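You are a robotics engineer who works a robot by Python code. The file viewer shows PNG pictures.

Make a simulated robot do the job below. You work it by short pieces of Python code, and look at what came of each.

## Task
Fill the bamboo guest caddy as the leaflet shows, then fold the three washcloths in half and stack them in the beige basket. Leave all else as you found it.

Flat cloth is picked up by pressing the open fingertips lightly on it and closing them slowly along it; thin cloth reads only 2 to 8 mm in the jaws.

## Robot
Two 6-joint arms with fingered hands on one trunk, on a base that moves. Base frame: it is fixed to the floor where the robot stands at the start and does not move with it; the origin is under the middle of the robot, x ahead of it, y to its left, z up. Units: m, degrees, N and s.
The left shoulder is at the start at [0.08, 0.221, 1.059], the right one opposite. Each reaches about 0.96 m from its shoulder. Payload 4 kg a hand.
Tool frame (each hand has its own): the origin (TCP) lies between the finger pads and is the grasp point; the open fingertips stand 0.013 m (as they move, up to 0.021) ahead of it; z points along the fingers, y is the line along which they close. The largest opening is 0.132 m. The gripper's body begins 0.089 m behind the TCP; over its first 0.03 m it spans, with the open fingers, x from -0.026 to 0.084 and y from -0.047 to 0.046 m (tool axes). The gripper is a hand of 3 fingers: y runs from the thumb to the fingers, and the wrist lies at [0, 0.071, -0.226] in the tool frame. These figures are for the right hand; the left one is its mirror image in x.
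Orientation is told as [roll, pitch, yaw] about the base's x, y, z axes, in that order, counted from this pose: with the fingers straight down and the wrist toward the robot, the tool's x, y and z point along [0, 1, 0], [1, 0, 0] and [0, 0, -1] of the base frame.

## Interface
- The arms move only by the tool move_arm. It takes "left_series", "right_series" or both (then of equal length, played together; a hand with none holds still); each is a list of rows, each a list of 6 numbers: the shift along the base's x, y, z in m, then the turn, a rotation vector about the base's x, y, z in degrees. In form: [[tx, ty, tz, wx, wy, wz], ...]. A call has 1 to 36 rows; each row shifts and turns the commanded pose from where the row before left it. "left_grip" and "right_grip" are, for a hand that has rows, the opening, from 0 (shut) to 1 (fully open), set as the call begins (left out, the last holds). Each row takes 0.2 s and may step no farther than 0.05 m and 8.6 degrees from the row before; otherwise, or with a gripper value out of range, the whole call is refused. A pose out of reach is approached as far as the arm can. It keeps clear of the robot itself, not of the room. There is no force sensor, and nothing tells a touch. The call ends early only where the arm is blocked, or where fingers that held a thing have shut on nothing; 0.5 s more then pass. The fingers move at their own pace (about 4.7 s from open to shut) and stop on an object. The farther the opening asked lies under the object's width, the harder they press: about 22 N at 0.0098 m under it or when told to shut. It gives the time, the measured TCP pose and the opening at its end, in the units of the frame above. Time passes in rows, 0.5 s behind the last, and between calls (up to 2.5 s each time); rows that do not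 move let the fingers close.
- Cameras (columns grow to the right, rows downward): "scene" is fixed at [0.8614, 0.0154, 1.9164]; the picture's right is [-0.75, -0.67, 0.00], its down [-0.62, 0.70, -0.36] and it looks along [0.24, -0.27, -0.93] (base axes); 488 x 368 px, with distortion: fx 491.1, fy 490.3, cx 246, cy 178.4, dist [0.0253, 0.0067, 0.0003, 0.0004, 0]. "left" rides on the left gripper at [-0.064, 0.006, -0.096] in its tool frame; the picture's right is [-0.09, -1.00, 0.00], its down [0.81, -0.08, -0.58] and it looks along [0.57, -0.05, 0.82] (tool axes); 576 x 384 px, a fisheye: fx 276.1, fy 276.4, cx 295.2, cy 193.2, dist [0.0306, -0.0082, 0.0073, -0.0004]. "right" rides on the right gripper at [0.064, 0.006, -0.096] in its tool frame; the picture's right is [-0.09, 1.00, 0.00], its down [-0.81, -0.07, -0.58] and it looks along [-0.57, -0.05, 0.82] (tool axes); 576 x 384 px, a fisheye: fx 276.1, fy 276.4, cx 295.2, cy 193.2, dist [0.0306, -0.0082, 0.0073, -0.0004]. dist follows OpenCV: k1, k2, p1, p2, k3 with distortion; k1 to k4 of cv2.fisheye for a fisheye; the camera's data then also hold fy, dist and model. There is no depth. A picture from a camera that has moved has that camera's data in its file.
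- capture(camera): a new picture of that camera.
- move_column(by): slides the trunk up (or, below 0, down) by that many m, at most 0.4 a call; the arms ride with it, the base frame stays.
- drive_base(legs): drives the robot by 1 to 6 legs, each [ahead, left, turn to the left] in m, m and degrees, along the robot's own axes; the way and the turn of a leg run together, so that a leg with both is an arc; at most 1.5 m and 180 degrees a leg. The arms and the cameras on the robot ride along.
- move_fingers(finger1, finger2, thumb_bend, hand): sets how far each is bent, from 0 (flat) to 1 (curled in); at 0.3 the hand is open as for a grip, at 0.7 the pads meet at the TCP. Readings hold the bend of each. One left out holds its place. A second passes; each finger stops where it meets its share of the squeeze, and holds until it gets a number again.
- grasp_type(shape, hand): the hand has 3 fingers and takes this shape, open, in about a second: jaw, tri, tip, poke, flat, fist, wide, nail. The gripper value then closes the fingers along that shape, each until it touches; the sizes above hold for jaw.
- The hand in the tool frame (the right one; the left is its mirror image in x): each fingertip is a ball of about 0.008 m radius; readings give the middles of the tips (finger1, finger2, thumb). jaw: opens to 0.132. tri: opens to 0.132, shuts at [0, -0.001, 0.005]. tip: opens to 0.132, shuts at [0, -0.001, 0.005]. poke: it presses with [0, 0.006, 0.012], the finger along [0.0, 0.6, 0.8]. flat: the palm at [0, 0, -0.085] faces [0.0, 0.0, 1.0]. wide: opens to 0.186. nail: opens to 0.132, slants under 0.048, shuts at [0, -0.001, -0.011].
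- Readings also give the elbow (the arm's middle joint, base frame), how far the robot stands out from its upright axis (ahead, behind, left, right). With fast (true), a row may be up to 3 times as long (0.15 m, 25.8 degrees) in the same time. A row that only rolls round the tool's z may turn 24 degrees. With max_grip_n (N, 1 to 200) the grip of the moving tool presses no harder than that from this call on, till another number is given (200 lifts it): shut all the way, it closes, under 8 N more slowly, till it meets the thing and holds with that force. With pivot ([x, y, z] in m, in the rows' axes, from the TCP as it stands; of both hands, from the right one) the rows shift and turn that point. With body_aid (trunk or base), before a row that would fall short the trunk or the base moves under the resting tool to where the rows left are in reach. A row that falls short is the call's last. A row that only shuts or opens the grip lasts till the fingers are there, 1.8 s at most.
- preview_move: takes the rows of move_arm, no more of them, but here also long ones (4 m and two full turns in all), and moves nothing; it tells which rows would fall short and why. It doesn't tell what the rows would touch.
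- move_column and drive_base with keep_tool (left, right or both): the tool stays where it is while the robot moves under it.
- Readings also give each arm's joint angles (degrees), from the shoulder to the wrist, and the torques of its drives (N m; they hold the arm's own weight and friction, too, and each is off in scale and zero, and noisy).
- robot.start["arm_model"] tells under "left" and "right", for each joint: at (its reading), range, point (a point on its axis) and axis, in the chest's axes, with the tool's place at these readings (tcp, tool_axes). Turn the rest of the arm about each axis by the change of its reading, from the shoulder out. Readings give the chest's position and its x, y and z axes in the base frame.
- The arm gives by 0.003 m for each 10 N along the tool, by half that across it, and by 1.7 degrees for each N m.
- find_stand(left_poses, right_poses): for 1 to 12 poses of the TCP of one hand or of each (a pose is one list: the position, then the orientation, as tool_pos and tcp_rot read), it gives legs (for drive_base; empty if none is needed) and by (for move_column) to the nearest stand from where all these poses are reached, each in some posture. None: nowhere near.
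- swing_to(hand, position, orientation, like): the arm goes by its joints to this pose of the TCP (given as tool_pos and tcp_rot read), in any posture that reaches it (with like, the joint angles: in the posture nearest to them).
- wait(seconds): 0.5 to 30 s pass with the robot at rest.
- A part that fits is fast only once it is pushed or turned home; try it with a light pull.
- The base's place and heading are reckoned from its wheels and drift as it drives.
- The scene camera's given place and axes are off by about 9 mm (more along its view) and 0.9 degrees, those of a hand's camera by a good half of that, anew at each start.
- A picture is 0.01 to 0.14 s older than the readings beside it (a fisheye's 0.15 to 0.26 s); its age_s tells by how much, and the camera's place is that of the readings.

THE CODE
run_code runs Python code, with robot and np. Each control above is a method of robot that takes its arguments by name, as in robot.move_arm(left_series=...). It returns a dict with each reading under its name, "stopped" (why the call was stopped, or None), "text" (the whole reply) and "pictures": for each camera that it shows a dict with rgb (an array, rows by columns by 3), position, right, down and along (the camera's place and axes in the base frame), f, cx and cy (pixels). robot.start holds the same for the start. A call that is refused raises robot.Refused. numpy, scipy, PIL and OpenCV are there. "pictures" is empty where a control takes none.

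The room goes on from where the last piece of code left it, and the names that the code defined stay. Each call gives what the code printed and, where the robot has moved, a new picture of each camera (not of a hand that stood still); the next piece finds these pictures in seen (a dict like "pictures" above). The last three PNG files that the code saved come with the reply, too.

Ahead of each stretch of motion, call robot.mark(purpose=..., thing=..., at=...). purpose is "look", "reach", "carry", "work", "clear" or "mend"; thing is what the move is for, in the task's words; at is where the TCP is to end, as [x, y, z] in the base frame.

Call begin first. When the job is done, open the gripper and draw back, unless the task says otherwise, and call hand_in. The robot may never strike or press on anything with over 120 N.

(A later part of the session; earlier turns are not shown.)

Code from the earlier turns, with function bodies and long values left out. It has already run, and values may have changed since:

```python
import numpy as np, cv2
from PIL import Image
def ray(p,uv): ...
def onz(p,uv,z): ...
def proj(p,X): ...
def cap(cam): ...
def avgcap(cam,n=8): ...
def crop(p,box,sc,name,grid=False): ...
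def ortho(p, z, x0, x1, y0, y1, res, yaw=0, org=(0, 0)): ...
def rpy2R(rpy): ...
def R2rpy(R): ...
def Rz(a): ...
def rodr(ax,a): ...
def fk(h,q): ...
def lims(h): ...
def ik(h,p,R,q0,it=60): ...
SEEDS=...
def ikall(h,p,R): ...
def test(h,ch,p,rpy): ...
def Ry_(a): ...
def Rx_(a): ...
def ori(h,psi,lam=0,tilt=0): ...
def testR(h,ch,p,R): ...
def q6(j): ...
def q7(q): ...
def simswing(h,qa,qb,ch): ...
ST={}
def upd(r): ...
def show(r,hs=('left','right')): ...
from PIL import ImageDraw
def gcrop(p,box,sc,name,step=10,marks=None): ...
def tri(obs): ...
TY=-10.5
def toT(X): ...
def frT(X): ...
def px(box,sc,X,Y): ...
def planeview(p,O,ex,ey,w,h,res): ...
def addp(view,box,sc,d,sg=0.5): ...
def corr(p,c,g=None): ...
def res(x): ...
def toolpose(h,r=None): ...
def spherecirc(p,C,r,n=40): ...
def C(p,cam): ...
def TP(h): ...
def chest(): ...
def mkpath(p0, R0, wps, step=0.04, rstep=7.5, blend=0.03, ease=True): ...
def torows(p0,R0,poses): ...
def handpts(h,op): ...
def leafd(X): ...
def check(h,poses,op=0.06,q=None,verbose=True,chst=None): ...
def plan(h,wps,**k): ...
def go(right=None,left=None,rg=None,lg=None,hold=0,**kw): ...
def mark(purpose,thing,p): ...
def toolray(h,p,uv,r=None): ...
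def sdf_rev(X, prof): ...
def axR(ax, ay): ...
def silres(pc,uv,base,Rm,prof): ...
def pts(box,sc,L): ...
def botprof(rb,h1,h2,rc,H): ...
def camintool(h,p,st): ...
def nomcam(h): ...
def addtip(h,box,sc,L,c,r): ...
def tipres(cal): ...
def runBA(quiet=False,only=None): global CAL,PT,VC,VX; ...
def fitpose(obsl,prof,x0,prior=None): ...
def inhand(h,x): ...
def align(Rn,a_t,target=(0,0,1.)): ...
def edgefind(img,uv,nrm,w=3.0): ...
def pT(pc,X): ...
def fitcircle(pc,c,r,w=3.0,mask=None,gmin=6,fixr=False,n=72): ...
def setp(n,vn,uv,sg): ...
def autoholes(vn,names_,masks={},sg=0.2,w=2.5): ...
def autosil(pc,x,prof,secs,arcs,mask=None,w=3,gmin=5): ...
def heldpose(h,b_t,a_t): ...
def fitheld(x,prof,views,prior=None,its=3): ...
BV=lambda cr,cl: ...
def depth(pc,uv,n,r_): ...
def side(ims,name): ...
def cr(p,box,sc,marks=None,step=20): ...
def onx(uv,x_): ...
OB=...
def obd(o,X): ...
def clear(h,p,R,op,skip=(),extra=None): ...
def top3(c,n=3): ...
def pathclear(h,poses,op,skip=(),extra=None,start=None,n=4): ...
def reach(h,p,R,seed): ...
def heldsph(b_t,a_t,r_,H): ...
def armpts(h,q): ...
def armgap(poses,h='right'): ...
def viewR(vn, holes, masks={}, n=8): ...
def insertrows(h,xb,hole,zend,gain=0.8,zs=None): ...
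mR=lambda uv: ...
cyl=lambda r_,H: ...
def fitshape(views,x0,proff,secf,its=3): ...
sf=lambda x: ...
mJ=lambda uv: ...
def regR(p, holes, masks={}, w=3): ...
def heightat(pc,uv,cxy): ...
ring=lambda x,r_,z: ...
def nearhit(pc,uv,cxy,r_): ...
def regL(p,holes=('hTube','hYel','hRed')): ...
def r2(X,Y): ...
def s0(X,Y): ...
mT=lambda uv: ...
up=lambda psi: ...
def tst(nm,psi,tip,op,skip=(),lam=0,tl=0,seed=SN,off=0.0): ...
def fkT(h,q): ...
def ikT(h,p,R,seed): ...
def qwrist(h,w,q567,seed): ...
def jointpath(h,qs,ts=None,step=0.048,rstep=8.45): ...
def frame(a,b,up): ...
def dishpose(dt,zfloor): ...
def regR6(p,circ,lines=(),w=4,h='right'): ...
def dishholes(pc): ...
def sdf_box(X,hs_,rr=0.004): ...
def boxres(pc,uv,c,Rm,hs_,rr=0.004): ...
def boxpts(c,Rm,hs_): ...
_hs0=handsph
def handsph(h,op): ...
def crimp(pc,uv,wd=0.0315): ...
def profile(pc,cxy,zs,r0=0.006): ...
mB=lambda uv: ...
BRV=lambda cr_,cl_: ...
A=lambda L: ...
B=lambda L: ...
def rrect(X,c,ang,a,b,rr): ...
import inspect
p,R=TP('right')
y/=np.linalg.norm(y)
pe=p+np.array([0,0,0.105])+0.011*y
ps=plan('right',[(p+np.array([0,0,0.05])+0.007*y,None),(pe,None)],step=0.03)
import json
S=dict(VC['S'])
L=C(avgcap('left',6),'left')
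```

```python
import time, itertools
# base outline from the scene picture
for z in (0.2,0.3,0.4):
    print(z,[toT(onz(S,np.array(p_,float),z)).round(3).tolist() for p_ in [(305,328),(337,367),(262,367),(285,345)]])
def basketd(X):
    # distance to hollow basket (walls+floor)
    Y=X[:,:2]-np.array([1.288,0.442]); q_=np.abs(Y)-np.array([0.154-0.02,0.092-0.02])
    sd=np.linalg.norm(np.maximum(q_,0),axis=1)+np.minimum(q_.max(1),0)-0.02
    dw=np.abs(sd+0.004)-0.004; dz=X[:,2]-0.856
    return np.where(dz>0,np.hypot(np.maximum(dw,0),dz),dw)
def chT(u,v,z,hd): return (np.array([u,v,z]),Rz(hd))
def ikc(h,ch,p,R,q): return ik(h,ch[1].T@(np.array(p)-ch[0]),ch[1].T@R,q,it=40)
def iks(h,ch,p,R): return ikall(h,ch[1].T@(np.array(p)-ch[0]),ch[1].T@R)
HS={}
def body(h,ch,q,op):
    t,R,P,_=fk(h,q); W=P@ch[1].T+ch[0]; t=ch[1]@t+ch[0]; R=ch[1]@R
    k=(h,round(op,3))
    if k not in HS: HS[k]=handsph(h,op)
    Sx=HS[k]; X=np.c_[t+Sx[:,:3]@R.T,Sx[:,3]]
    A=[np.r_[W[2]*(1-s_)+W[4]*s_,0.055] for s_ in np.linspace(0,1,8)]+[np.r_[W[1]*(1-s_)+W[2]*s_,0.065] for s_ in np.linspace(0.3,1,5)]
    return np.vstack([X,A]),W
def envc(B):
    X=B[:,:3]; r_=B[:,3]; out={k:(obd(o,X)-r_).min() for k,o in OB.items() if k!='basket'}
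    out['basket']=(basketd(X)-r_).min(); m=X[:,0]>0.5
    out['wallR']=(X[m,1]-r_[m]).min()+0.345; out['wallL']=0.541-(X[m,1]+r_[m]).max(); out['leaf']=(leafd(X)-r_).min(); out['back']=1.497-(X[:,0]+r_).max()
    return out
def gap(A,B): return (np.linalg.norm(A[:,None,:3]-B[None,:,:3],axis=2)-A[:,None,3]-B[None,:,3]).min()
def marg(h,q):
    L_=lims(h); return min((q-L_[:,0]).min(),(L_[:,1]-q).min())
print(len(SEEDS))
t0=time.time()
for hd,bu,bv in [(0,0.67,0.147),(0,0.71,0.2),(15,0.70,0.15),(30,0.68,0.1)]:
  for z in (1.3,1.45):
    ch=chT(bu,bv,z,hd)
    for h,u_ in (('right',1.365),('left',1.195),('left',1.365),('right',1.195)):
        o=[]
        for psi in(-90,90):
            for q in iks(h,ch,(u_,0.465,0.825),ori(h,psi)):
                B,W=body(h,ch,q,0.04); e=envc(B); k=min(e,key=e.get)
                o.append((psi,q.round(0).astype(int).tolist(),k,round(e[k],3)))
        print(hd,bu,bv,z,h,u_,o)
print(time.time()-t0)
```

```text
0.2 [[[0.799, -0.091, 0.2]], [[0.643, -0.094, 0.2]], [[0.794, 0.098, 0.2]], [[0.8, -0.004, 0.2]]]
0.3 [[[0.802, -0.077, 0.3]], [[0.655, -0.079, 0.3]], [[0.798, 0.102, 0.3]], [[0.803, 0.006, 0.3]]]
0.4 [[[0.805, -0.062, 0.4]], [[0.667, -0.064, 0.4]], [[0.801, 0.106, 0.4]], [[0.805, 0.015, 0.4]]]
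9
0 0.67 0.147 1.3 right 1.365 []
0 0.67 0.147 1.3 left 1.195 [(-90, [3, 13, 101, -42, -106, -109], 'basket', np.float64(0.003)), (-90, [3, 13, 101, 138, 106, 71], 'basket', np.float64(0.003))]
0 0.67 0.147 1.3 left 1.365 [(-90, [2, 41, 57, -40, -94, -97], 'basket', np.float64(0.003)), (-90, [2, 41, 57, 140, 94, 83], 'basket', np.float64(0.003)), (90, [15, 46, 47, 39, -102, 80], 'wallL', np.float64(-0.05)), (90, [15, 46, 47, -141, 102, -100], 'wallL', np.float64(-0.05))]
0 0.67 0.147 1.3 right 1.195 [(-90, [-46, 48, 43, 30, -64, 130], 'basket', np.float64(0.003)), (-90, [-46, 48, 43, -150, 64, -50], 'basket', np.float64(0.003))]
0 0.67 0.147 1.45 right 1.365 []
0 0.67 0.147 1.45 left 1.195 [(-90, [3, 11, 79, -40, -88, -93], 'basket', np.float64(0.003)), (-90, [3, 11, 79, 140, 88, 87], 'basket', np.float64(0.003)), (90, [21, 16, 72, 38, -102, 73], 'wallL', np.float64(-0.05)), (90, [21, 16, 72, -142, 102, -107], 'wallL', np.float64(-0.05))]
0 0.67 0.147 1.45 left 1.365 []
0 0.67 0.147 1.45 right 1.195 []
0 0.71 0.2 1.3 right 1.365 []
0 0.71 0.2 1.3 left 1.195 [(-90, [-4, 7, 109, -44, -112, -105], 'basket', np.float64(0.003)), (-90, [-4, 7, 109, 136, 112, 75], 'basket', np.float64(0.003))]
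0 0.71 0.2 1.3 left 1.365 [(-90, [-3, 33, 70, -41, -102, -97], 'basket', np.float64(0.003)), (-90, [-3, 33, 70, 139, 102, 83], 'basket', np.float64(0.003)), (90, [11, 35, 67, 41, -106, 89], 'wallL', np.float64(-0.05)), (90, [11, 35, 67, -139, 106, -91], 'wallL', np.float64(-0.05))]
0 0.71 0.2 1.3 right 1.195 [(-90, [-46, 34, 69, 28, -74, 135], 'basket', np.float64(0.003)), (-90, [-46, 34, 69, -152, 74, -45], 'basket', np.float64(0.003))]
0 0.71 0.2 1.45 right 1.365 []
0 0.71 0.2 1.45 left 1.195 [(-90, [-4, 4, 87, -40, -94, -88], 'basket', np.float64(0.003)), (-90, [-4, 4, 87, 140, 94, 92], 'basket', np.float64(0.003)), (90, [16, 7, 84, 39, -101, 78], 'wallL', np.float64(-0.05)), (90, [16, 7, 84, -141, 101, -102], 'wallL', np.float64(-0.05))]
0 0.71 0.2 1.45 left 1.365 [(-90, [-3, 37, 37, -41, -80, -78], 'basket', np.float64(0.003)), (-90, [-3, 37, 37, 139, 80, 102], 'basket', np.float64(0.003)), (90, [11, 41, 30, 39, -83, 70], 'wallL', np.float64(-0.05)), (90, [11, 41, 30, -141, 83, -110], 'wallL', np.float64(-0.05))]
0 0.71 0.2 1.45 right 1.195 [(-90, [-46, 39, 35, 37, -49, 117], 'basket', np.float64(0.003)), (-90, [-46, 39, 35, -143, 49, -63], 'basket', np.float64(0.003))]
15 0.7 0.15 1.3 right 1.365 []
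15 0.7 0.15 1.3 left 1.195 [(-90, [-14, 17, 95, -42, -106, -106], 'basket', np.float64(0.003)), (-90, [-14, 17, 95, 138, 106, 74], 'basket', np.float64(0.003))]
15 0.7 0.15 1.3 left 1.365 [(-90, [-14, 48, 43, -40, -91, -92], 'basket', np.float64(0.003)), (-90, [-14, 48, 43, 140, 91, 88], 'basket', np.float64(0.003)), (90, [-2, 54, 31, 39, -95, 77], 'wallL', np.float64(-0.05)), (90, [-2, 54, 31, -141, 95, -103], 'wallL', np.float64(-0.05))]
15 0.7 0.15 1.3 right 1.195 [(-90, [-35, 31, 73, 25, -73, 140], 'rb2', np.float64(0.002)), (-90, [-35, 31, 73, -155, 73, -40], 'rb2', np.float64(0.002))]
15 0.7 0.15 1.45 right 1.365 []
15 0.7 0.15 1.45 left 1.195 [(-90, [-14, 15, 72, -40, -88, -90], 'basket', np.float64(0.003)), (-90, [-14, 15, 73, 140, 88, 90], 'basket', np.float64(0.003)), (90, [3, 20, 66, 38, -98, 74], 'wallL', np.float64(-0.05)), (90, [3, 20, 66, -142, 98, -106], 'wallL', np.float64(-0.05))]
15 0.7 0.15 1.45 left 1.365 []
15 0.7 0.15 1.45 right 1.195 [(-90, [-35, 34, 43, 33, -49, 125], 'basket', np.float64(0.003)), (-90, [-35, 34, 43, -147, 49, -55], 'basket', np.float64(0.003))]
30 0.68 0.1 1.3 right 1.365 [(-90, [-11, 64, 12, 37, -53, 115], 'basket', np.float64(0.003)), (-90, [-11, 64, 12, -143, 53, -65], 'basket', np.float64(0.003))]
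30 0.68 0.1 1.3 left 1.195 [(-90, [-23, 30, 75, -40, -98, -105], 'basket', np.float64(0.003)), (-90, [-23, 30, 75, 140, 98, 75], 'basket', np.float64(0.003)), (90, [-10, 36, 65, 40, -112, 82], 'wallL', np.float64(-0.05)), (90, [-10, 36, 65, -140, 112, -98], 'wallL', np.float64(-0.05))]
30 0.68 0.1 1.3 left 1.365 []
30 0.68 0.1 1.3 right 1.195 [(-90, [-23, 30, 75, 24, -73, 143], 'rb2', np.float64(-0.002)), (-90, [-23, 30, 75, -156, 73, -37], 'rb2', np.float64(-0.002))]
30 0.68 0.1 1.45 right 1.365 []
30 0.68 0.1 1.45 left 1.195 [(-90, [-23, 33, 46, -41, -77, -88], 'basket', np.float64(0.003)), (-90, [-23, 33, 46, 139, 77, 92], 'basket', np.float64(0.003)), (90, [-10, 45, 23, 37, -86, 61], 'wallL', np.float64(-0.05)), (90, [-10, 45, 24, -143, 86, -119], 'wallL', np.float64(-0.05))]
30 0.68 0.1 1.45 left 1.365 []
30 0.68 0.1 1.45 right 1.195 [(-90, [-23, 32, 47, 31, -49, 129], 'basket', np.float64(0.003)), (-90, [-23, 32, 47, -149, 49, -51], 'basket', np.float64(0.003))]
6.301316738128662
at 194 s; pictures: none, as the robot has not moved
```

```python
sp=robot.start['pictures']
side([sp[k]['rgb'] for k in sp],'st.png')
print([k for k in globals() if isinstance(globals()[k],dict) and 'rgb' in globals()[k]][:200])
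print(list(VC.keys()))
def coldist(ch,B):
    # distance of arm spheres below the shoulders from the upright axis
    m=B[:,2]<ch[0][2]-0.12
    return (np.hypot(B[m,0]-ch[0][0],B[m,1]-ch[0][1])-B[m,3]).min()
def evalpair(ch,pr,Rr_,pl,Rl_,op,seedR=([-20,20,70,30,-70,140],[-20,20,70,-150,70,-40]),seedL=[0,0,90,-30,-80,-120],skip=()):
    ql,el=ikc('left',ch,pl,Rl_,seedL); Bl,Wl=body('left',ch,ql,op); res=[]
    for s_ in seedR:
        qr,er=ikc('right',ch,pr,Rr_,s_); Br,Wr=body('right',ch,qr,op)
        eR=envc(Br); eL=envc(Bl)
        for k in skip: eR.pop(k); eL.pop(k)
        kr=min(eR,key=eR.get); kl=min(eL,key=eL.get)
        res.append(dict(er=round(er,3),el=round(el,3),qr=qr.round(0).astype(int).tolist(),ql=ql.round(0).astype(int).tolist(),mr=round(marg('right',qr)),ml=round(marg('left',ql)),gap=round(float(gap(Br,Bl)),3),colR=round(float(coldist(ch,Br)),3),colL=round(float(coldist(ch,Bl)),3),R=(kr,round(float(eR[kr]),3)),L=(kl,round(float(eL[kl]),3))))
    return res
def pr_(tag,res):
    for r_ in res: print(tag,' '.join('%s=%s'%(k,v) for k,v in r_.items()).replace('np.float64',''))
print('place')
for hd,bu,bv in [(20,0.67,0.18),(30,0.66,0.16),(40,0.64,0.15)]:
  for z in (1.28,1.36):
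    ch=chT(bu,bv,z,hd)
    pr_((hd,z,'fin'),evalpair(ch,(1.35,0.458,0.825),ori('right',-90),(1.195,0.458,0.825),ori('left',-90),0.03)[:1])
    pr_((hd,z,'sta'),evalpair(ch,(1.35,0.385,0.96),ori('right',-90,0,-15),(1.195,0.385,0.96),ori('left',-90,0,-15),0.0)[:1])
print(ori('right',-90,0,-15)[:,2])
```

```text
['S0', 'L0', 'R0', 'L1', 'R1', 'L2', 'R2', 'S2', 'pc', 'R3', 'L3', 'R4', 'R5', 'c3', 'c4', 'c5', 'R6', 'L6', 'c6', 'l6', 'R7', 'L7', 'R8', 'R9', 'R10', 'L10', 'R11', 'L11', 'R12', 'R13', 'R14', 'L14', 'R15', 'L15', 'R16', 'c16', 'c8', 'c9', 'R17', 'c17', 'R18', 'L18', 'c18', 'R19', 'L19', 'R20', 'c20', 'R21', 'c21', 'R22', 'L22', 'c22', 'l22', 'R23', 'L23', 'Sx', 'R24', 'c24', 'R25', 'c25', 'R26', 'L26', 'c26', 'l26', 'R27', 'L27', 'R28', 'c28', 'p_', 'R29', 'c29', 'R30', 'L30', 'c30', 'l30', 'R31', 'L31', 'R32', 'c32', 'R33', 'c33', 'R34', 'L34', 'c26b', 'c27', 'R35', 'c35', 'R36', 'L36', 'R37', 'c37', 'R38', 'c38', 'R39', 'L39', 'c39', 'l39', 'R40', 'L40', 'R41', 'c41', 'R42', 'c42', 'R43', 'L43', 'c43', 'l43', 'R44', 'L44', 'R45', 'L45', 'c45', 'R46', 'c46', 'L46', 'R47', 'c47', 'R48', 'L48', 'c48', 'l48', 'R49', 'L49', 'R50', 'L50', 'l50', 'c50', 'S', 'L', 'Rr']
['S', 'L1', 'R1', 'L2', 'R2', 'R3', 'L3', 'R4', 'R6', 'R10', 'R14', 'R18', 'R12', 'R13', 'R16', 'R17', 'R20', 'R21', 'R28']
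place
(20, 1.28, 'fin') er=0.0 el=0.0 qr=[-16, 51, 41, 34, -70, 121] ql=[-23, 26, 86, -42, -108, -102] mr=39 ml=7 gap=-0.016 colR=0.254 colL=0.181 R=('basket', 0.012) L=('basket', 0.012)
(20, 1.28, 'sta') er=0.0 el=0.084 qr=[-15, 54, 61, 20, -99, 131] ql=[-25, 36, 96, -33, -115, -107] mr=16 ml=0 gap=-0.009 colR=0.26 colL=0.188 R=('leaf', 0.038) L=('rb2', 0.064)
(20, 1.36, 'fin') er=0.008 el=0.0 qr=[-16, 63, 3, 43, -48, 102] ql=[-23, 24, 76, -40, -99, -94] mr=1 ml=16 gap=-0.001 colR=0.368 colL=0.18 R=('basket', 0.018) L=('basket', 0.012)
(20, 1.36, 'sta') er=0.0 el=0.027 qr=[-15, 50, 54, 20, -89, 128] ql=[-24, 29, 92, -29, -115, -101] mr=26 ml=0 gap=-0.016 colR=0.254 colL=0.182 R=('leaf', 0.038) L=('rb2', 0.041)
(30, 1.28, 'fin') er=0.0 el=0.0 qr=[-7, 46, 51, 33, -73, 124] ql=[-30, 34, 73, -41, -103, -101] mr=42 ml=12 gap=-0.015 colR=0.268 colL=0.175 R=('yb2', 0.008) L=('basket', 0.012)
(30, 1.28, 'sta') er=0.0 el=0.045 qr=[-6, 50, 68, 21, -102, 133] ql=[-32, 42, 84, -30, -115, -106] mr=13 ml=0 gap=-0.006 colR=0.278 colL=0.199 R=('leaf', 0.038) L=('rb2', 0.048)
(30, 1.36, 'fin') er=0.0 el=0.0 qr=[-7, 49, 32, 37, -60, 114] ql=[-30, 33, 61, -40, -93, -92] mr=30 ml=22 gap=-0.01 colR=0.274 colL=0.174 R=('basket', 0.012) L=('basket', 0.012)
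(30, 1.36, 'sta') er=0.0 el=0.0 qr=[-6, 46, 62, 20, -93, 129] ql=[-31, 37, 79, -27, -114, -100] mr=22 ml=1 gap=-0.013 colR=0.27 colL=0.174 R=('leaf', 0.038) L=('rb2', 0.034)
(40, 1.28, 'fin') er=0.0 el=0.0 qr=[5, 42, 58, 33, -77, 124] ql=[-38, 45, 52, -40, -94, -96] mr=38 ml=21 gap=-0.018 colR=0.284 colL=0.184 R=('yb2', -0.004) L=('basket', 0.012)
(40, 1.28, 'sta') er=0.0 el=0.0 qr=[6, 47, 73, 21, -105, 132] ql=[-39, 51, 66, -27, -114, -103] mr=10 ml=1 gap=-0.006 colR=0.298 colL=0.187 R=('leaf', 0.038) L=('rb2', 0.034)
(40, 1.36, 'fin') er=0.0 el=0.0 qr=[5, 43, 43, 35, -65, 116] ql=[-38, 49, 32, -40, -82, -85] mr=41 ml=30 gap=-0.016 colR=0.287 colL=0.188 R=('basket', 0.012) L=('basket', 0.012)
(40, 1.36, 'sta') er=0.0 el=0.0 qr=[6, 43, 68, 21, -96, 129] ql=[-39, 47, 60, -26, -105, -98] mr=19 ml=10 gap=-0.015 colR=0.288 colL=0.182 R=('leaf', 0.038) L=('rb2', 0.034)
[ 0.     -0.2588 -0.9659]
at 194 s; pictures: st.png
```

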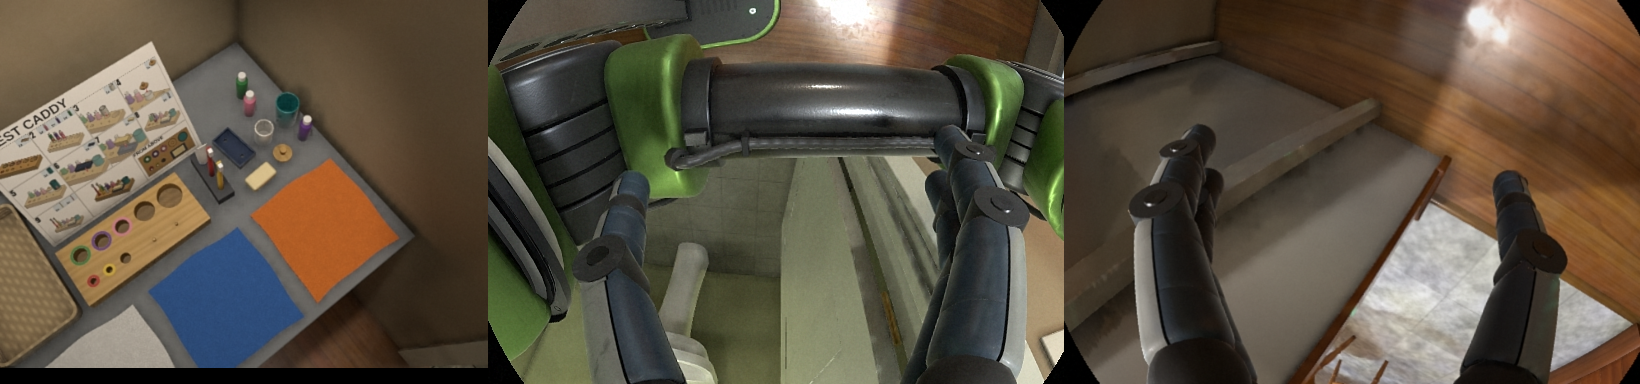

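```python
print(list(sp.keys()))
P0=sp['left']; print({k:v for k,v in P0.items() if k!='rgb'})
Image.fromarray(cr(P0,(20,0,340,110),4)).save('b1.png')
for z in (0.15,0.25,0.35):
    print(z,[onz(P0,np.array(p_,float),z).round(3).tolist() for p_ in [(292,5),(288,25),(275,38),(250,43),(215,48)]])
print(robot.start.get('chest position'),robot.start.get('text','')[:1500])
```

```text
['scene', 'right', 'left']
{'position': array([0.687 , 0.1561, 0.6013]), 'right': array([-0.8748, -0.0932, -0.4754]), 'down': array([-0.3418,  0.8143,  0.4693]), 'along': array([ 0.3433,  0.573 , -0.7442]), 'f': 276.1, 'cx': 295.2, 'cy': 193.2, 'fy': 276.4, 'dist': array([ 0.0306, -0.0082,  0.0073, -0.0004]), 'model': 'fisheye', 'age_s': 0.203}
0.15 [[[0.942, 0.126, 0.15]], [[0.946, 0.163, 0.15]], [[0.971, 0.189, 0.15]], [[1.027, 0.203, 0.15]], [[1.12, 0.22, 0.15]]]
0.25 [[[0.885, 0.133, 0.25]], [[0.889, 0.161, 0.25]], [[0.908, 0.182, 0.25]], [[0.952, 0.193, 0.25]], [[1.024, 0.206, 0.25]]]
0.35 [[[0.829, 0.139, 0.35]], [[0.831, 0.16, 0.35]], [[0.845, 0.174, 0.35]], [[0.876, 0.182, 0.35]], [[0.928, 0.191, 0.35]]]
[0.0035, -0.0001, 1.0592] time_s: 0.0
left_tool_pos: [0.7276, 0.2205, 0.5143]
left_tcp_rot: [0.0, -28.5, 0.0]
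left_opening: 0.1319
left_shape: jaw
left_bend: [0.3, 0.3, 0.3]
left_fingertips: [[-0.0124, 0.0734, 0.0055], [0.0118, 0.0736, 0.0046], [-0.0005, -0.0752, 0.0034]]
left_joint angles: [0.0, 37.2, 0.0, 53.2, 0.0, -101.7, 0.0]
left_joint torques: [-1.73, 19.63, -1.88, 9.07, -0.17, 0.2, -0.1]
left_elbow: [0.337, 0.221, 0.784]
right_tool_pos: [0.2433, -0.2388, 1.114]
right_tcp_rot: [0.0, 0.4, -0.1]
right_opening: 0.1319
right_shape: jaw
right_bend: [0.3, 0.3, 0.3]
right_fingertips: [[0.0113, 0.0738, 0.005], [-0.0119, 0.0734, 0.0051], [0.0003, -0.0753, 0.0039]]
right_joint angles: [4.4, 79.4, 0.0, 131.6, 3.0, 108.8, -2.3]
right_joint torques: [-0.29, 9.84, -0.16, -4.23, -0.05, -0.62, 0.02]
right_elbow: [0.454, -0.249, 1.028]
trunk travel left (down, up): [-0.312, 0.528]
robot x, y, heading: [-0.0004, -0.0005, 0.0]
stands out: [0.81, 0.29, 0.29, 0.3]
chest position: [0.0035, -0.0001, 1.0592]
chest axes: [[1.0, 0.0, -0.0033], [0.0, 1.0, 0.0001], [0.0033, -0.0001, 1.0]]
at 194 s; pictures: b1.png
```

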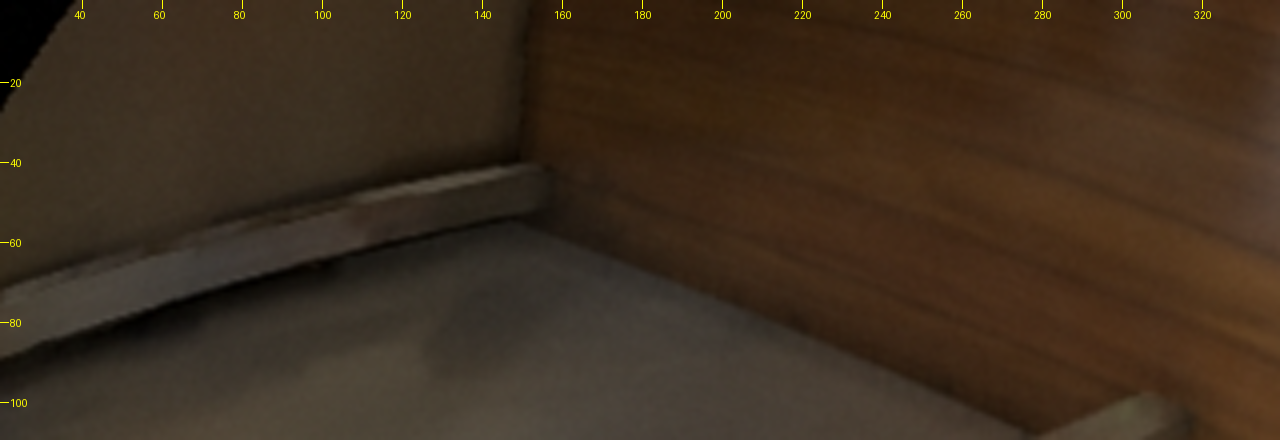

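```python
P0=sp['right']; print(P0['position'])
Image.fromarray(cr(P0,(20,0,340,110),4)).save('b1.png')
for z in (0.15,0.25,0.35):
    print(z,[onz(P0,np.array(p_,float),z).round(3).tolist() for p_ in [(292,5),(288,25),(275,38),(250,43),(215,48)]])
for p_ in [(195,5),(190,18),(150,28),(100,40)]: print(p_,[onz(P0,np.array(p_,float),z).round(3).tolist() for z in (0.25,0.5,0.8)])
```

```text
[ 0.2494 -0.1757  1.2107]
0.15 [[[0.235, -0.113, 0.15]], [[0.214, -0.185, 0.15]], [[0.162, -0.228, 0.15]], [[0.069, -0.235, 0.15]], [[-0.066, -0.232, 0.15]]]
0.25 [[[0.237, -0.118, 0.25]], [[0.217, -0.184, 0.25]], [[0.171, -0.223, 0.25]], [[0.086, -0.229, 0.25]], [[-0.036, -0.227, 0.25]]]
0.35 [[[0.238, -0.124, 0.35]], [[0.221, -0.183, 0.35]], [[0.179, -0.218, 0.35]], [[0.103, -0.224, 0.35]], [[-0.006, -0.221, 0.35]]]
(195, 5) [[[-0.08, -0.064, 0.25]], [[0.006, -0.093, 0.5]], [[0.109, -0.128, 0.8]]]
(190, 18) [[[-0.105, -0.105, 0.25]], [[-0.013, -0.123, 0.5]], [[0.098, -0.145, 0.8]]]
(150, 28) [[[-0.262, -0.102, 0.25]], [[-0.129, -0.121, 0.5]], [[0.031, -0.144, 0.8]]]
(100, 40) [[[-0.49, -0.081, 0.25]], [[-0.297, -0.106, 0.5]], [[-0.066, -0.135, 0.8]]]
at 194 s; pictures: b1.png
```

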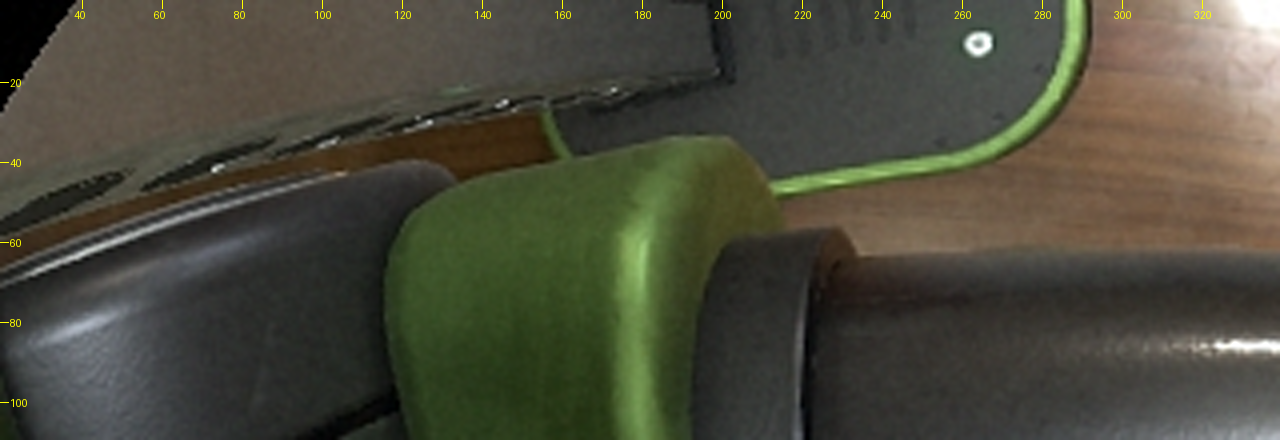

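```python
def basecl(u,v,hd):
    c=np.array([[0.15,0.145,0],[0.15,-0.145,0],[-0.2,0.145,0],[-0.2,-0.145,0]])@Rz(hd).T+[u,v,0]
    sh=np.array([[0.076,0.221,0],[0.076,-0.221,0]])@Rz(hd).T+[u,v,0]
    col=np.array([[-0.07,0.11,0],[-0.07,-0.11,0]])@Rz(hd).T+[u,v,0]
    return min(0.525-(c[:,1].max()+0.09),c[:,1].min()-0.09+0.33,0.541-sh[:,1].max()-0.1,sh[:,1].min()-0.1+0.345,0.813-col[:,0].max())
def coldist(ch,B):
    Y=(B[:,:3]-ch[0])@ch[1]
    D=np.stack([np.abs(Y[:,0]+0.18)-0.11,np.abs(Y[:,1])-0.11],1); d1=np.linalg.norm(np.maximum(D,0),axis=1)+np.minimum(D.max(1),0)
    D=np.stack([np.abs(Y[:,0]-0.02)-0.10,np.abs(Y[:,1])-0.13,np.abs(Y[:,2]-0.03)-0.18],1); d2=np.linalg.norm(np.maximum(D,0),axis=1)+np.minimum(D.max(1),0)
    return (np.minimum(d1,d2)-B[:,3]).min()
print(ori('left',-90,15)[:,2],ori('right',-90,15)[:,2])
def score(res):
    r_=res[0]
    return min(r_['gap'],r_['R'][1]+0.01,r_['L'][1]+0.01,r_['colR'],r_['colL'],r_['mr']/300,r_['ml']/300)-10*(r_['er']+r_['el'])
out=[]; t0=time.time()
UN,UF=1.193,1.363
for hd in (25,40,55):
 for bu in (0.68,0.74,0.80):
  for bv in (0.04,0.10,0.16):
   if basecl(bu,bv,hd)<0.03: continue
   for z in (1.36,1.43,1.50):
    for ll in (0,12):
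     ch=chT(bu,bv,z,hd)
     a=evalpair(ch,(UF,0.458,0.825),ori('right',-90),(UN,0.458,0.825),ori('left',-90,ll),0.03,seedR=([0,40,50,30,-70,120],),skip=('basket',))
     if score(a)<-0.01: continue
     b=evalpair(ch,(UF,0.385,0.96),ori('right',-90,0,-12),(UN,0.385,0.96),ori('left',-90,ll,-12),0.0,seedR=([0,40,50,30,-70,120],))
     out.append((min(score(a),score(b)),(hd,bu,bv,z,ll),a,b))
out.sort(key=lambda x:-x[0]); print(time.time()-t0)
for o in out[:10]: print(round(o[0],3),o[1],round(basecl(o[1][1],o[1][2],o[1][0]),3)); pr_('  fin',o[2]); pr_('  sta',o[3])
```

```text
[ 0.2588  0.     -0.9659] [-0.2588 -0.     -0.9659]
1.0902464389801025
0.007 (25, 0.74, 0.1, 1.36, 12) 0.09
  fin er=0.0 el=0.0 qr=[-20, 53, 23, 36, -52, 118] ql=[-18, 8, 96, -38, -88, -97] mr=21 ml=27 gap=0.053 colR=0.01 colL=0.016 R=('wallL', 0.023) L=('wallL', 0.023)
  sta er=0.0 el=0.0 qr=[-18, 45, 63, 20, -88, 136] ql=[-21, 15, 113, -29, -111, -106] mr=27 ml=4 gap=0.043 colR=0.01 colL=0.007 R=('leaf', 0.028) L=('rb2', 0.029)
0.005 (25, 0.74, 0.16, 1.43, 12) 0.049
  fin er=0.0 el=0.0 qr=[-16, 45, 26, 39, -50, 111] ql=[-26, 7, 86, -40, -84, -84] mr=24 ml=31 gap=0.049 colR=0.014 colL=0.012 R=('wallL', 0.023) L=('wallL', 0.023)
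  sta er=0.0 el=0.0 qr=[-14, 36, 68, 22, -86, 131] ql=[-29, 11, 106, -30, -105, -94] mr=29 ml=10 gap=0.03 colR=0.014 colL=0.005 R=('leaf', 0.028) L=('rb2', 0.029)
-0.002 (25, 0.74, 0.16, 1.36, 12) 0.049
  fin er=0.0 el=0.0 qr=[-16, 39, 50, 33, -65, 123] ql=[-26, 8, 97, -40, -93, -91] mr=48 ml=22 gap=0.034 colR=0.012 colL=0.011 R=('wallL', 0.023) L=('wallL', 0.023)
  sta er=0.0 el=0.0 qr=[-14, 38, 76, 22, -95, 134] ql=[-29, 15, 113, -32, -115, -100] mr=20 ml=0 gap=0.036 colR=0.014 colL=-0.002 R=('leaf', 0.028) L=('rb2', 0.029)
-0.003 (25, 0.74, 0.16, 1.43, 0) 0.049
  fin er=0.0 el=0.0 qr=[-16, 45, 26, 39, -50, 111] ql=[-26, 15, 77, -40, -92, -91] mr=24 ml=23 gap=0.014 colR=0.014 colL=0.002 R=('wallL', 0.023) L=('wallL', 0.023)
  sta er=0.0 el=0.0 qr=[-14, 36, 68, 22, -86, 131] ql=[-29, 18, 97, -31, -114, -99] mr=29 ml=1 gap=-0.001 colR=0.014 colL=-0.003 R=('leaf', 0.028) L=('rb2', 0.031)
-0.004 (40, 0.74, 0.04, 1.36, 12) 0.04
  fin er=0.0 el=0.0 qr=[-8, 45, 38, 31, -56, 127] ql=[-25, 20, 81, -36, -80, -100] mr=36 ml=35 gap=0.055 colR=0.025 colL=-0.0 R=('wallL', 0.023) L=('wallL', 0.023)
  sta er=0.0 el=0.0 qr=[-6, 42, 69, 19, -90, 140] ql=[-28, 25, 98, -26, -104, -109] mr=25 ml=11 gap=0.052 colR=0.026 colL=-0.004 R=('leaf', 0.028) L=('rb2', 0.029)
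-0.005 (40, 0.74, 0.04, 1.36, 0) 0.04
  fin er=0.0 el=0.0 qr=[-8, 45, 38, 31, -56, 127] ql=[-27, 27, 69, -39, -87, -105] mr=36 ml=28 gap=0.019 colR=0.025 colL=-0.001 R=('wallL', 0.023) L=('wallL', 0.023)
  sta er=0.0 el=0.0 qr=[-6, 42, 69, 19, -90, 140] ql=[-29, 32, 87, -29, -111, -114] mr=25 ml=4 gap=0.018 colR=0.026 colL=-0.005 R=('leaf', 0.028) L=('rb2', 0.031)
-0.012 (40, 0.68, 0.1, 1.36, 12) 0.1
  fin er=0.0 el=0.0 qr=[0, 46, 38, 34, -60, 119] ql=[-33, 28, 68, -39, -81, -92] mr=36 ml=34 gap=0.036 colR=0.036 colL=-0.01 R=('wallL', 0.023) L=('wallL', 0.023)
  sta er=0.0 el=0.0 qr=[2, 43, 68, 22, -92, 133] ql=[-35, 32, 86, -28, -102, -101] mr=23 ml=13 gap=0.033 colR=0.037 colL=-0.012 R=('leaf', 0.028) L=('rb2', 0.029)
-0.012 (40, 0.74, 0.1, 1.43, 12) 0.056
  fin er=0.0 el=0.0 qr=[-4, 38, 40, 35, -54, 119] ql=[-32, 18, 72, -39, -75, -88] mr=38 ml=40 gap=0.049 colR=0.027 colL=-0.008 R=('wallL', 0.023) L=('wallL', 0.023)
  sta er=0.0 el=0.0 qr=[-2, 32, 75, 20, -87, 135] ql=[-35, 19, 94, -27, -98, -100] mr=28 ml=17 gap=0.04 colR=0.027 colL=-0.012 R=('leaf', 0.028) L=('rb2', 0.029)
-0.015 (40, 0.74, 0.1, 1.36, 12) 0.056
  fin er=0.0 el=0.0 qr=[-4, 34, 58, 31, -66, 128] ql=[-32, 18, 83, -38, -85, -96] mr=44 ml=30 gap=0.041 colR=0.026 colL=-0.007 R=('wallL', 0.023) L=('wallL', 0.023)
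  sta er=0.0 el=0.0 qr=[-2, 35, 81, 21, -97, 138] ql=[-35, 23, 100, -28, -107, -105] mr=18 ml=8 gap=0.046 colR=0.028 colL=-0.015 R=('leaf', 0.028) L=('rb2', 0.029)
-0.25 (25, 0.74, 0.1, 1.36, 0) 0.09
  fin er=0.0 el=0.0 qr=[-20, 53, 23, 36, -52, 118] ql=[-18, 16, 87, -40, -96, -103] mr=21 ml=19 gap=0.017 colR=0.01 colL=0.01 R=('wallL', 0.023) L=('wallL', 0.023)
  sta er=0.0 el=0.025 qr=[-18, 45, 63, 20, -88, 136] ql=[-21, 22, 103, -32, -115, -111] mr=27 ml=0 gap=0.011 colR=0.01 colL=0.005 R=('leaf', 0.028) L=('rb2', 0.039)
at 194 s; pictures: none, as the robot has not moved
```

```python
def coldist(ch,B):
    Y=(B[:-5,:3]-ch[0])@ch[1]
    D=np.stack([np.abs(Y[:,0]+0.18)-0.11,np.abs(Y[:,1])-0.11],1); d1=np.linalg.norm(np.maximum(D,0),axis=1)+np.minimum(D.max(1),0)
    D=np.stack([np.abs(Y[:,0]-0.0)-0.10,np.abs(Y[:,1])-0.13,np.abs(Y[:,2]-0.03)-0.18],1); d2=np.linalg.norm(np.maximum(D,0),axis=1)+np.minimum(D.max(1),0)
    return (np.minimum(d1,d2)-B[:-5,3]).min()
for hd,bu,bv in [(25,0.74,0.12),(30,0.72,0.10),(20,0.75,0.10),(35,0.71,0.06)]:
  print('==',hd,bu,bv,round(basecl(bu,bv,hd),3))
  for z in (1.40,1.50,1.57):
    ch=chT(bu,bv,z,hd)
    for ll in (0,10):
        pr_(('blue',z,ll),evalpair(ch,(1.04,0.103,0.813),ori('right',-90),(0.87,0.103,0.813),ori('left',-90,ll),0.06,seedR=([0,0,100,40,-70,100],),seedL=[80,0,80,-20,-100,-30]))
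    pr_(('white',z,0),evalpair(ch,(1.042,0.391,0.813),ori('right',-90),(0.872,0.391,0.813),ori('left',-90,0),0.06,seedR=([-40,10,90,20,-70,150],),seedL=[30,-30,110,-40,-70,-70]))
```

```text
== 25 0.74 0.12 0.089
('blue', 1.4, 0) er=0.0 el=0.126 qr=[-5, -35, 126, 36, -72, 115] ql=[-90, -4, 105, -23, -115, -36] mr=21 ml=0 gap=-0.024 colR=0.069 colL=0.09 R=('soap', 0.047) L=('wallL', 0.127)
('blue', 1.4, 10) er=0.0 el=0.763 qr=[-5, -35, 126, 36, -72, 115] ql=[79, -66, 138, -20, 79, -172] mr=21 ml=0 gap=0.005 colR=0.069 colL=-0.018 R=('soap', 0.047) L=('wallL', -0.017)
('white', 1.4, 0) er=0.0 el=0.0 qr=[-44, 2, 97, 15, -61, 157] ql=[-37, -35, 126, -39, -98, -81] mr=15 ml=17 gap=0.05 colR=0.143 colL=0.123 R=('basket', 0.053) L=('wallL', 0.083)
('blue', 1.5, 0) er=0.0 el=0.017 qr=[-5, -32, 107, 40, -60, 104] ql=[-90, -2, 84, -18, -115, -29] mr=34 ml=0 gap=-0.01 colR=0.07 colL=0.094 R=('soap', 0.047) L=('wallL', 0.129)
('blue', 1.5, 10) er=0.0 el=0.192 qr=[-5, -32, 107, 40, -60, 104] ql=[84, -66, 91, -40, 32, -154] mr=34 ml=0 gap=0.004 colR=0.07 colL=-0.018 R=('soap', 0.047) L=('wallL', 0.215)
('white', 1.5, 0) er=0.0 el=0.0 qr=[-44, 3, 78, 19, -45, 150] ql=[-37, -31, 107, -39, -86, -72] mr=22 ml=29 gap=0.05 colR=0.148 colL=0.124 R=('basket', 0.053) L=('wallL', 0.083)
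('blue', 1.57, 0) er=0.0 el=0.0 qr=[-5, -27, 92, 45, -52, 96] ql=[-90, 2, 67, -16, -105, -25] mr=39 ml=10 gap=0.007 colR=0.069 colL=0.094 R=('soap', 0.047) L=('wallL', 0.137)
('blue', 1.57, 10) er=0.0 el=0.0 qr=[-5, -27, 92, 45, -52, 96] ql=[84, -65, 69, -33, 38, -162] mr=39 ml=1 gap=0.001 colR=0.069 colL=-0.014 R=('soap', 0.047) L=('wallL', 0.215)
('white', 1.57, 0) er=0.0 el=0.0 qr=[-44, 8, 59, 26, -32, 142] ql=[-37, -27, 91, -40, -78, -65] mr=30 ml=37 gap=0.052 colR=0.163 colL=0.123 R=('basket', 0.053) L=('wallL', 0.083)
== 30 0.72 0.1 0.099
('blue', 1.4, 0) er=0.0 el=0.102 qr=[-1, -34, 125, 36, -72, 115] ql=[-88, -4, 104, -27, -115, -45] mr=22 ml=0 gap=-0.024 colR=0.058 colL=0.097 R=('soap', 0.047) L=('wallL', 0.149)
('blue', 1.4, 10) er=0.0 el=0.718 qr=[-1, -34, 125, 36, -72, 115] ql=[85, -66, 139, -38, 63, -172] mr=22 ml=0 gap=0.002 colR=0.058 colL=-0.018 R=('soap', 0.047) L=('wallL', -0.026)
('white', 1.4, 0) er=0.0 el=0.0 qr=[-39, 3, 95, 16, -61, 156] ql=[-33, -29, 123, -40, -95, -90] mr=16 ml=20 gap=0.049 colR=0.151 colL=0.119 R=('basket', 0.053) L=('wallL', 0.083)
('blue', 1.5, 0) er=0.0 el=0.002 qr=[-1, -30, 106, 40, -60, 105] ql=[-87, -2, 84, -23, -115, -37] mr=36 ml=0 gap=-0.009 colR=0.058 colL=0.099 R=('soap', 0.047) L=('wallL', 0.152)
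('blue', 1.5, 10) er=0.0 el=0.19 qr=[-1, -30, 106, 40, -60, 105] ql=[87, -66, 92, -50, 32, -151] mr=36 ml=0 gap=0.002 colR=0.058 colL=-0.018 R=('soap', 0.047) L=('wallL', 0.226)
('white', 1.5, 0) er=0.0 el=0.0 qr=[-39, 5, 76, 19, -45, 149] ql=[-33, -26, 104, -40, -83, -80] mr=23 ml=32 gap=0.05 colR=0.157 colL=0.12 R=('basket', 0.053) L=('wallL', 0.083)
('blue', 1.57, 0) er=0.0 el=0.0 qr=[-1, -26, 91, 45, -52, 96] ql=[-87, 2, 67, -21, -103, -31] mr=40 ml=12 gap=0.007 colR=0.059 colL=0.099 R=('soap', 0.047) L=('wallL', 0.159)
('blue', 1.57, 10) er=0.0 el=0.0 qr=[-1, -26, 91, 45, -52, 96] ql=[87, -65, 70, -42, 37, -160] mr=40 ml=1 gap=-0.001 colR=0.059 colL=-0.014 R=('soap', 0.047) L=('wallL', 0.233)
('white', 1.57, 0) er=0.0 el=0.0 qr=[-39, 10, 57, 26, -32, 141] ql=[-33, -22, 89, -42, -74, -73] mr=31 ml=41 gap=0.051 colR=0.167 colL=0.118 R=('basket', 0.053) L=('wallL', 0.083)
== 20 0.75 0.1 0.091
('blue', 1.4, 0) er=0.0 el=0.136 qr=[-19, -31, 124, 33, -69, 123] ql=[-89, -8, 110, -20, -115, -32] mr=23 ml=0 gap=-0.002 colR=0.097 colL=0.095 R=('soap', 0.047) L=('wallL', 0.126)
('blue', 1.4, 10) er=0.0 el=0.747 qr=[-19, -31, 124, 33, -69, 123] ql=[83, -66, 140, -17, 71, -172] mr=23 ml=0 gap=0.017 colR=0.097 colL=-0.018 R=('soap', 0.047) L=('wallL', -0.011)
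('white', 1.4, 0) er=0.0 el=0.0 qr=[-50, 7, 90, 15, -60, 157] ql=[-26, -41, 128, -40, -92, -84] mr=15 ml=19 gap=0.05 colR=0.151 colL=0.11 R=('basket', 0.053) L=('wallL', 0.083)
('blue', 1.5, 0) er=0.0 el=0.024 qr=[-19, -28, 105, 37, -56, 113] ql=[-88, -7, 89, -16, -115, -25] mr=38 ml=0 gap=0.006 colR=0.097 colL=0.097 R=('soap', 0.047) L=('wallL', 0.135)
('blue', 1.5, 10) er=0.0 el=0.178 qr=[-19, -28, 105, 37, -56, 113] ql=[85, -66, 95, -39, 28, -150] mr=38 ml=0 gap=0.014 colR=0.097 colL=-0.018 R=('soap', 0.047) L=('wallL', 0.223)
('white', 1.5, 0) er=0.0 el=0.0 qr=[-50, 9, 71, 19, -43, 151] ql=[-26, -36, 109, -40, -81, -74] mr=21 ml=30 gap=0.051 colR=0.157 colL=0.111 R=('basket', 0.053) L=('wallL', 0.083)
('blue', 1.57, 0) er=0.0 el=0.0 qr=[-19, -24, 90, 43, -47, 104] ql=[-88, -3, 72, -14, -107, -22] mr=42 ml=8 gap=0.016 colR=0.098 colL=0.096 R=('soap', 0.047) L=('wallL', 0.147)
('blue', 1.57, 10) er=0.0 el=0.0 qr=[-19, -24, 90, 43, -47, 104] ql=[85, -65, 74, -32, 34, -158] mr=42 ml=1 gap=0.01 colR=0.098 colL=-0.014 R=('soap', 0.047) L=('wallL', 0.236)
('white', 1.57, 0) er=0.0 el=0.0 qr=[-50, 15, 50, 26, -29, 141] ql=[-26, -31, 94, -42, -73, -67] mr=31 ml=35 gap=0.053 colR=0.157 colL=0.11 R=('basket', 0.053) L=('wallL', 0.083)
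== 35 0.71 0.06 0.067
('blue', 1.4, 0) er=0.0 el=0.072 qr=[-3, -32, 124, 33, -69, 122] ql=[-84, -7, 106, -32, -115, -54] mr=23 ml=0 gap=-0.006 colR=0.064 colL=0.103 R=('soap', 0.047) L=('wallL', 0.186)
('blue', 1.4, 10) er=0.0 el=0.502 qr=[-3, -32, 124, 33, -69, 122] ql=[100, -66, 137, -86, 39, -123] mr=23 ml=0 gap=0.053 colR=0.064 colL=-0.005 R=('soap', 0.047) L=('wallL', 0.031)
('white', 1.4, 0) er=0.0 el=0.0 qr=[-35, 6, 91, 15, -60, 157] ql=[-26, -24, 119, -39, -89, -100] mr=15 ml=26 gap=0.05 colR=0.166 colL=0.111 R=('basket', 0.053) L=('wallL', 0.083)
('blue', 1.5, 0) er=0.0 el=0.0 qr=[-3, -29, 106, 38, -56, 112] ql=[-84, -5, 87, -27, -112, -45] mr=37 ml=3 gap=0.005 colR=0.063 colL=0.104 R=('soap', 0.047) L=('wallL', 0.192)
('blue', 1.5, 10) er=0.0 el=0.179 qr=[-3, -29, 106, 38, -56, 112] ql=[91, -66, 95, -65, 32, -144] mr=37 ml=0 gap=0.012 colR=0.063 colL=-0.018 R=('soap', 0.047) L=('wallL', 0.246)
('white', 1.5, 0) er=0.0 el=0.0 qr=[-35, 8, 72, 19, -43, 151] ql=[-26, -21, 101, -41, -76, -90] mr=21 ml=39 gap=0.051 colR=0.17 colL=0.111 R=('basket', 0.053) L=('wallL', 0.083)
('blue', 1.57, 0) er=0.0 el=0.0 qr=[-3, -24, 90, 43, -48, 103] ql=[-84, -1, 70, -25, -100, -39] mr=42 ml=15 gap=0.015 colR=0.065 colL=0.105 R=('soap', 0.047) L=('wallL', 0.198)
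('blue', 1.57, 10) er=0.0 el=0.0 qr=[-3, -24, 90, 43, -48, 103] ql=[91, -65, 74, -56, 36, -154] mr=42 ml=1 gap=0.006 colR=0.065 colL=-0.014 R=('soap', 0.047) L=('caddy', 0.247)
('white', 1.57, 0) er=0.0 el=0.0 qr=[-35, 14, 51, 26, -30, 142] ql=[-26, -17, 85, -43, -68, -82] mr=30 ml=47 gap=0.053 colR=0.165 colL=0.11 R=('basket', 0.053) L=('wallL', 0.083)
at 194 s; pictures: none, as the robot has not moved
```

```python
def sc1(res):
    r_=res[0]
    return min(r_['gap'],r_['R'][1]+0.02,r_['L'][1]+0.02,r_['colR'],r_['colL'],r_['mr']/300,r_['ml']/300)-10*(r_['er']+r_['el'])
out=[]; t0=time.time(); DN,DF=0.095,0.08; UC=1.288
for hd in (15,25,35,45,55):
 for bu in (0.68,0.72,0.76,0.80):
  for bv in (0.0,0.03,0.06,0.09,0.12):
   if basecl(bu,bv,hd)<0.025: continue
   best=None
   for z in (1.26,1.30,1.34,1.38,1.42):
     ch=chT(bu,bv,z,hd); ll=10
     a=evalpair(ch,(UC+DF,0.458,0.825),ori('right',-90),(UC-DN,0.458,0.825),ori('left',-90,ll),0.03,seedR=([0,40,50,30,-70,120],),skip=('basket',))
     if sc1(a)<0: continue
     b=evalpair(ch,(UC+DF,0.385,0.94),ori('right',-90,0,-8),(UC-DN,0.385,0.94),ori('left',-90,ll,-8),0.0,seedR=([0,40,50,30,-70,120],))
     s_=min(sc1(a),sc1(b))
     if best is None or s_>best[0]: best=(s_,z,a,b)
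   if best is None or best[0]<0.005: continue
   bb=None
   for z in (1.50,1.57):
     ch=chT(bu,bv,z,hd)
     c=evalpair(ch,(0.965+DF,0.103,0.813),ori('right',-90),(0.965-DN,0.103,0.813),ori('left',-90,0),0.06,seedR=([0,0,100,40,-70,100],),seedL=[-80,0,80,-20,-100,-30])
     if bb is None or sc1(c)>bb[0]: bb=(sc1(c),z,c)
   out.append((min(best[0],bb[0]),(hd,bu,bv),best,bb))
out.sort(key=lambda x:-x[0]); print(time.time()-t0)
for o in out[:6]:
    print(round(o[0],3),o[1],round(basecl(o[1][1],o[1][2],o[1][0]),3),'z',o[2][1],o[3][1]); pr_('  fin',o[2][2]); pr_('  sta',o[2][3]); pr_('  blue',o[3][2])
```

```text
4.140221118927002
0.035 (35, 0.76, 0.06) 0.047 z 1.38 1.57
  fin er=0.0 el=0.0 qr=[-13, 45, 35, 33, -53, 125] ql=[-22, 14, 86, -37, -82, -100] mr=33 ml=33 gap=0.055 colR=0.223 colL=0.174 R=('wallL', 0.023) L=('wallL', 0.023)
  sta er=0.0 el=0.0 qr=[-10, 37, 70, 22, -84, 138] ql=[-27, 17, 103, -31, -103, -107] mr=31 ml=12 gap=0.046 colR=0.211 colL=0.17 R=('leaf', 0.018) L=('rb2', 0.021)
  blue er=0.0 el=0.0 qr=[-14, -29, 92, 42, -40, 112] ql=[-91, -6, 75, -22, -103, -33] mr=37 ml=12 gap=0.035 colR=0.089 colL=0.089 R=('soap', 0.044) L=('wallL', 0.19)
0.03 (35, 0.76, 0.03) 0.037 z 1.34 1.57
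  fin er=0.0 el=0.0 qr=[-15, 50, 32, 31, -54, 128] ql=[-19, 15, 90, -36, -85, -106] mr=30 ml=30 gap=0.058 colR=0.231 colL=0.177 R=('wallL', 0.023) L=('wallL', 0.023)
  sta er=0.0 el=0.0 qr=[-12, 43, 67, 21, -86, 140] ql=[-24, 20, 105, -31, -106, -112] mr=29 ml=9 gap=0.052 colR=0.218 colL=0.174 R=('leaf', 0.018) L=('rb2', 0.021)
  blue er=0.0 el=0.0 qr=[-21, -26, 91, 37, -37, 121] ql=[-87, -9, 79, -24, -102, -36] mr=40 ml=13 gap=0.044 colR=0.101 colL=0.098 R=('soap', 0.044) L=('wallL', 0.201)
0.027 (25, 0.8, 0.06) 0.03 z 1.38 1.57
  fin er=0.0 el=0.0 qr=[-26, 54, 19, 35, -45, 122] ql=[-11, 1, 102, -36, -84, -103] mr=17 ml=31 gap=0.067 colR=0.217 colL=0.164 R=('wallL', 0.023) L=('wallL', 0.023)
  sta er=0.0 el=0.0 qr=[-23, 40, 66, 21, -81, 140] ql=[-17, 6, 118, -32, -106, -109] mr=32 ml=9 gap=0.052 colR=0.196 colL=0.167 R=('leaf', 0.018) L=('rb2', 0.021)
  blue er=0.0 el=0.0 qr=[-35, -26, 91, 35, -34, 126] ql=[-95, -10, 80, -13, -107, -19] mr=40 ml=8 gap=0.05 colR=0.121 colL=0.065 R=('soap', 0.044) L=('wallL', 0.155)
0.026 (45, 0.72, 0.03) 0.026 z 1.34 1.57
  fin er=0.0 el=0.0 qr=[-1, 46, 41, 31, -60, 127] ql=[-30, 28, 71, -36, -80, -101] mr=39 ml=35 gap=0.047 colR=0.241 colL=0.173 R=('wallL', 0.023) L=('wallL', 0.023)
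  sta er=0.0 el=0.0 qr=[1, 41, 71, 23, -89, 138] ql=[-34, 31, 87, -30, -101, -109] mr=26 ml=14 gap=0.044 colR=0.235 colL=0.169 R=('leaf', 0.018) L=('rb2', 0.021)
  blue er=0.0 el=0.0 qr=[3, -27, 92, 43, -44, 106] ql=[-85, -3, 72, -30, -97, -46] mr=39 ml=18 gap=0.026 colR=0.049 colL=0.103 R=('soap', 0.044) L=('dish', 0.239)
0.025 (35, 0.76, 0.09) 0.047 z 1.42 1.57
  fin er=0.0 el=0.0 qr=[-11, 42, 34, 35, -51, 120] ql=[-26, 13, 81, -39, -80, -93] mr=32 ml=35 gap=0.053 colR=0.219 colL=0.172 R=('wallL', 0.023) L=('wallL', 0.023)
  sta er=0.0 el=0.0 qr=[-8, 32, 72, 23, -82, 135] ql=[-31, 14, 99, -32, -100, -100] mr=33 ml=15 gap=0.039 colR=0.205 colL=0.168 R=('leaf', 0.018) L=('rb2', 0.021)
  blue er=0.0 el=0.0 qr=[-5, -31, 94, 45, -44, 101] ql=[-94, -2, 71, -20, -104, -30] mr=35 ml=11 gap=0.025 colR=0.069 colL=0.072 R=('soap', 0.044) L=('wallL', 0.167)
0.023 (25, 0.8, 0.09) 0.03 z 1.42 1.57
  fin er=0.0 el=0.0 qr=[-24, 49, 20, 38, -44, 117] ql=[-15, 0, 96, -38, -81, -95] mr=18 ml=34 gap=0.066 colR=0.212 colL=0.155 R=('wallL', 0.023) L=('wallL', 0.023)
  sta er=0.0 el=0.0 qr=[-21, 35, 68, 22, -79, 137] ql=[-21, 3, 114, -32, -103, -102] mr=35 ml=12 gap=0.046 colR=0.191 colL=0.163 R=('leaf', 0.018) L=('rb2', 0.021)
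  blue er=0.0 el=0.0 qr=[-29, -30, 93, 40, -36, 116] ql=[-97, -6, 76, -12, -108, -17] mr=36 ml=7 gap=0.042 colR=0.113 colL=0.052 R=('soap', 0.044) L=('wallL', 0.151)
at 194 s; pictures: none, as the robot has not moved
```

```python
O=ortho(L,0.803,1.0,1.13,0.2,0.54,0.0003,TY)
Image.fromarray(O).save('o2.png')
g=O.astype(float).mean(2)
# far edge of white cloth
from scipy.ndimage import gaussian_filter
gs=gaussian_filter(g,2); E=[]
for j in range(100,900,6):
    col=gs[40:200,j]; d=np.diff(col); i=d.argmax(); 
    if 0<i<len(d)-1:
        o_=0.5*(d[i-1]-d[i+1])/(d[i-1]-2*d[i]+d[i+1]); E.append((0.54-j*0.0003,1.13-(40+i+0.5+o_)*0.0003))
E=np.array(E)
I=Image.new('RGB',(1100,400),'white'); d=ImageDraw.Draw(I)
for v_,u_ in E:
    X=(0.53-v_)*4000; Y=(1.108-u_)*18000; d.ellipse([X-2,Y-2,X+2,Y+2],fill='red')
for v_ in np.arange(0.27,0.53,0.02): d.text(((0.53-v_)*4000,385),'%.2f'%v_,fill='black')
I.save('e.png')
```

```text
at 194 s; pictures: o2.png, e.png
```

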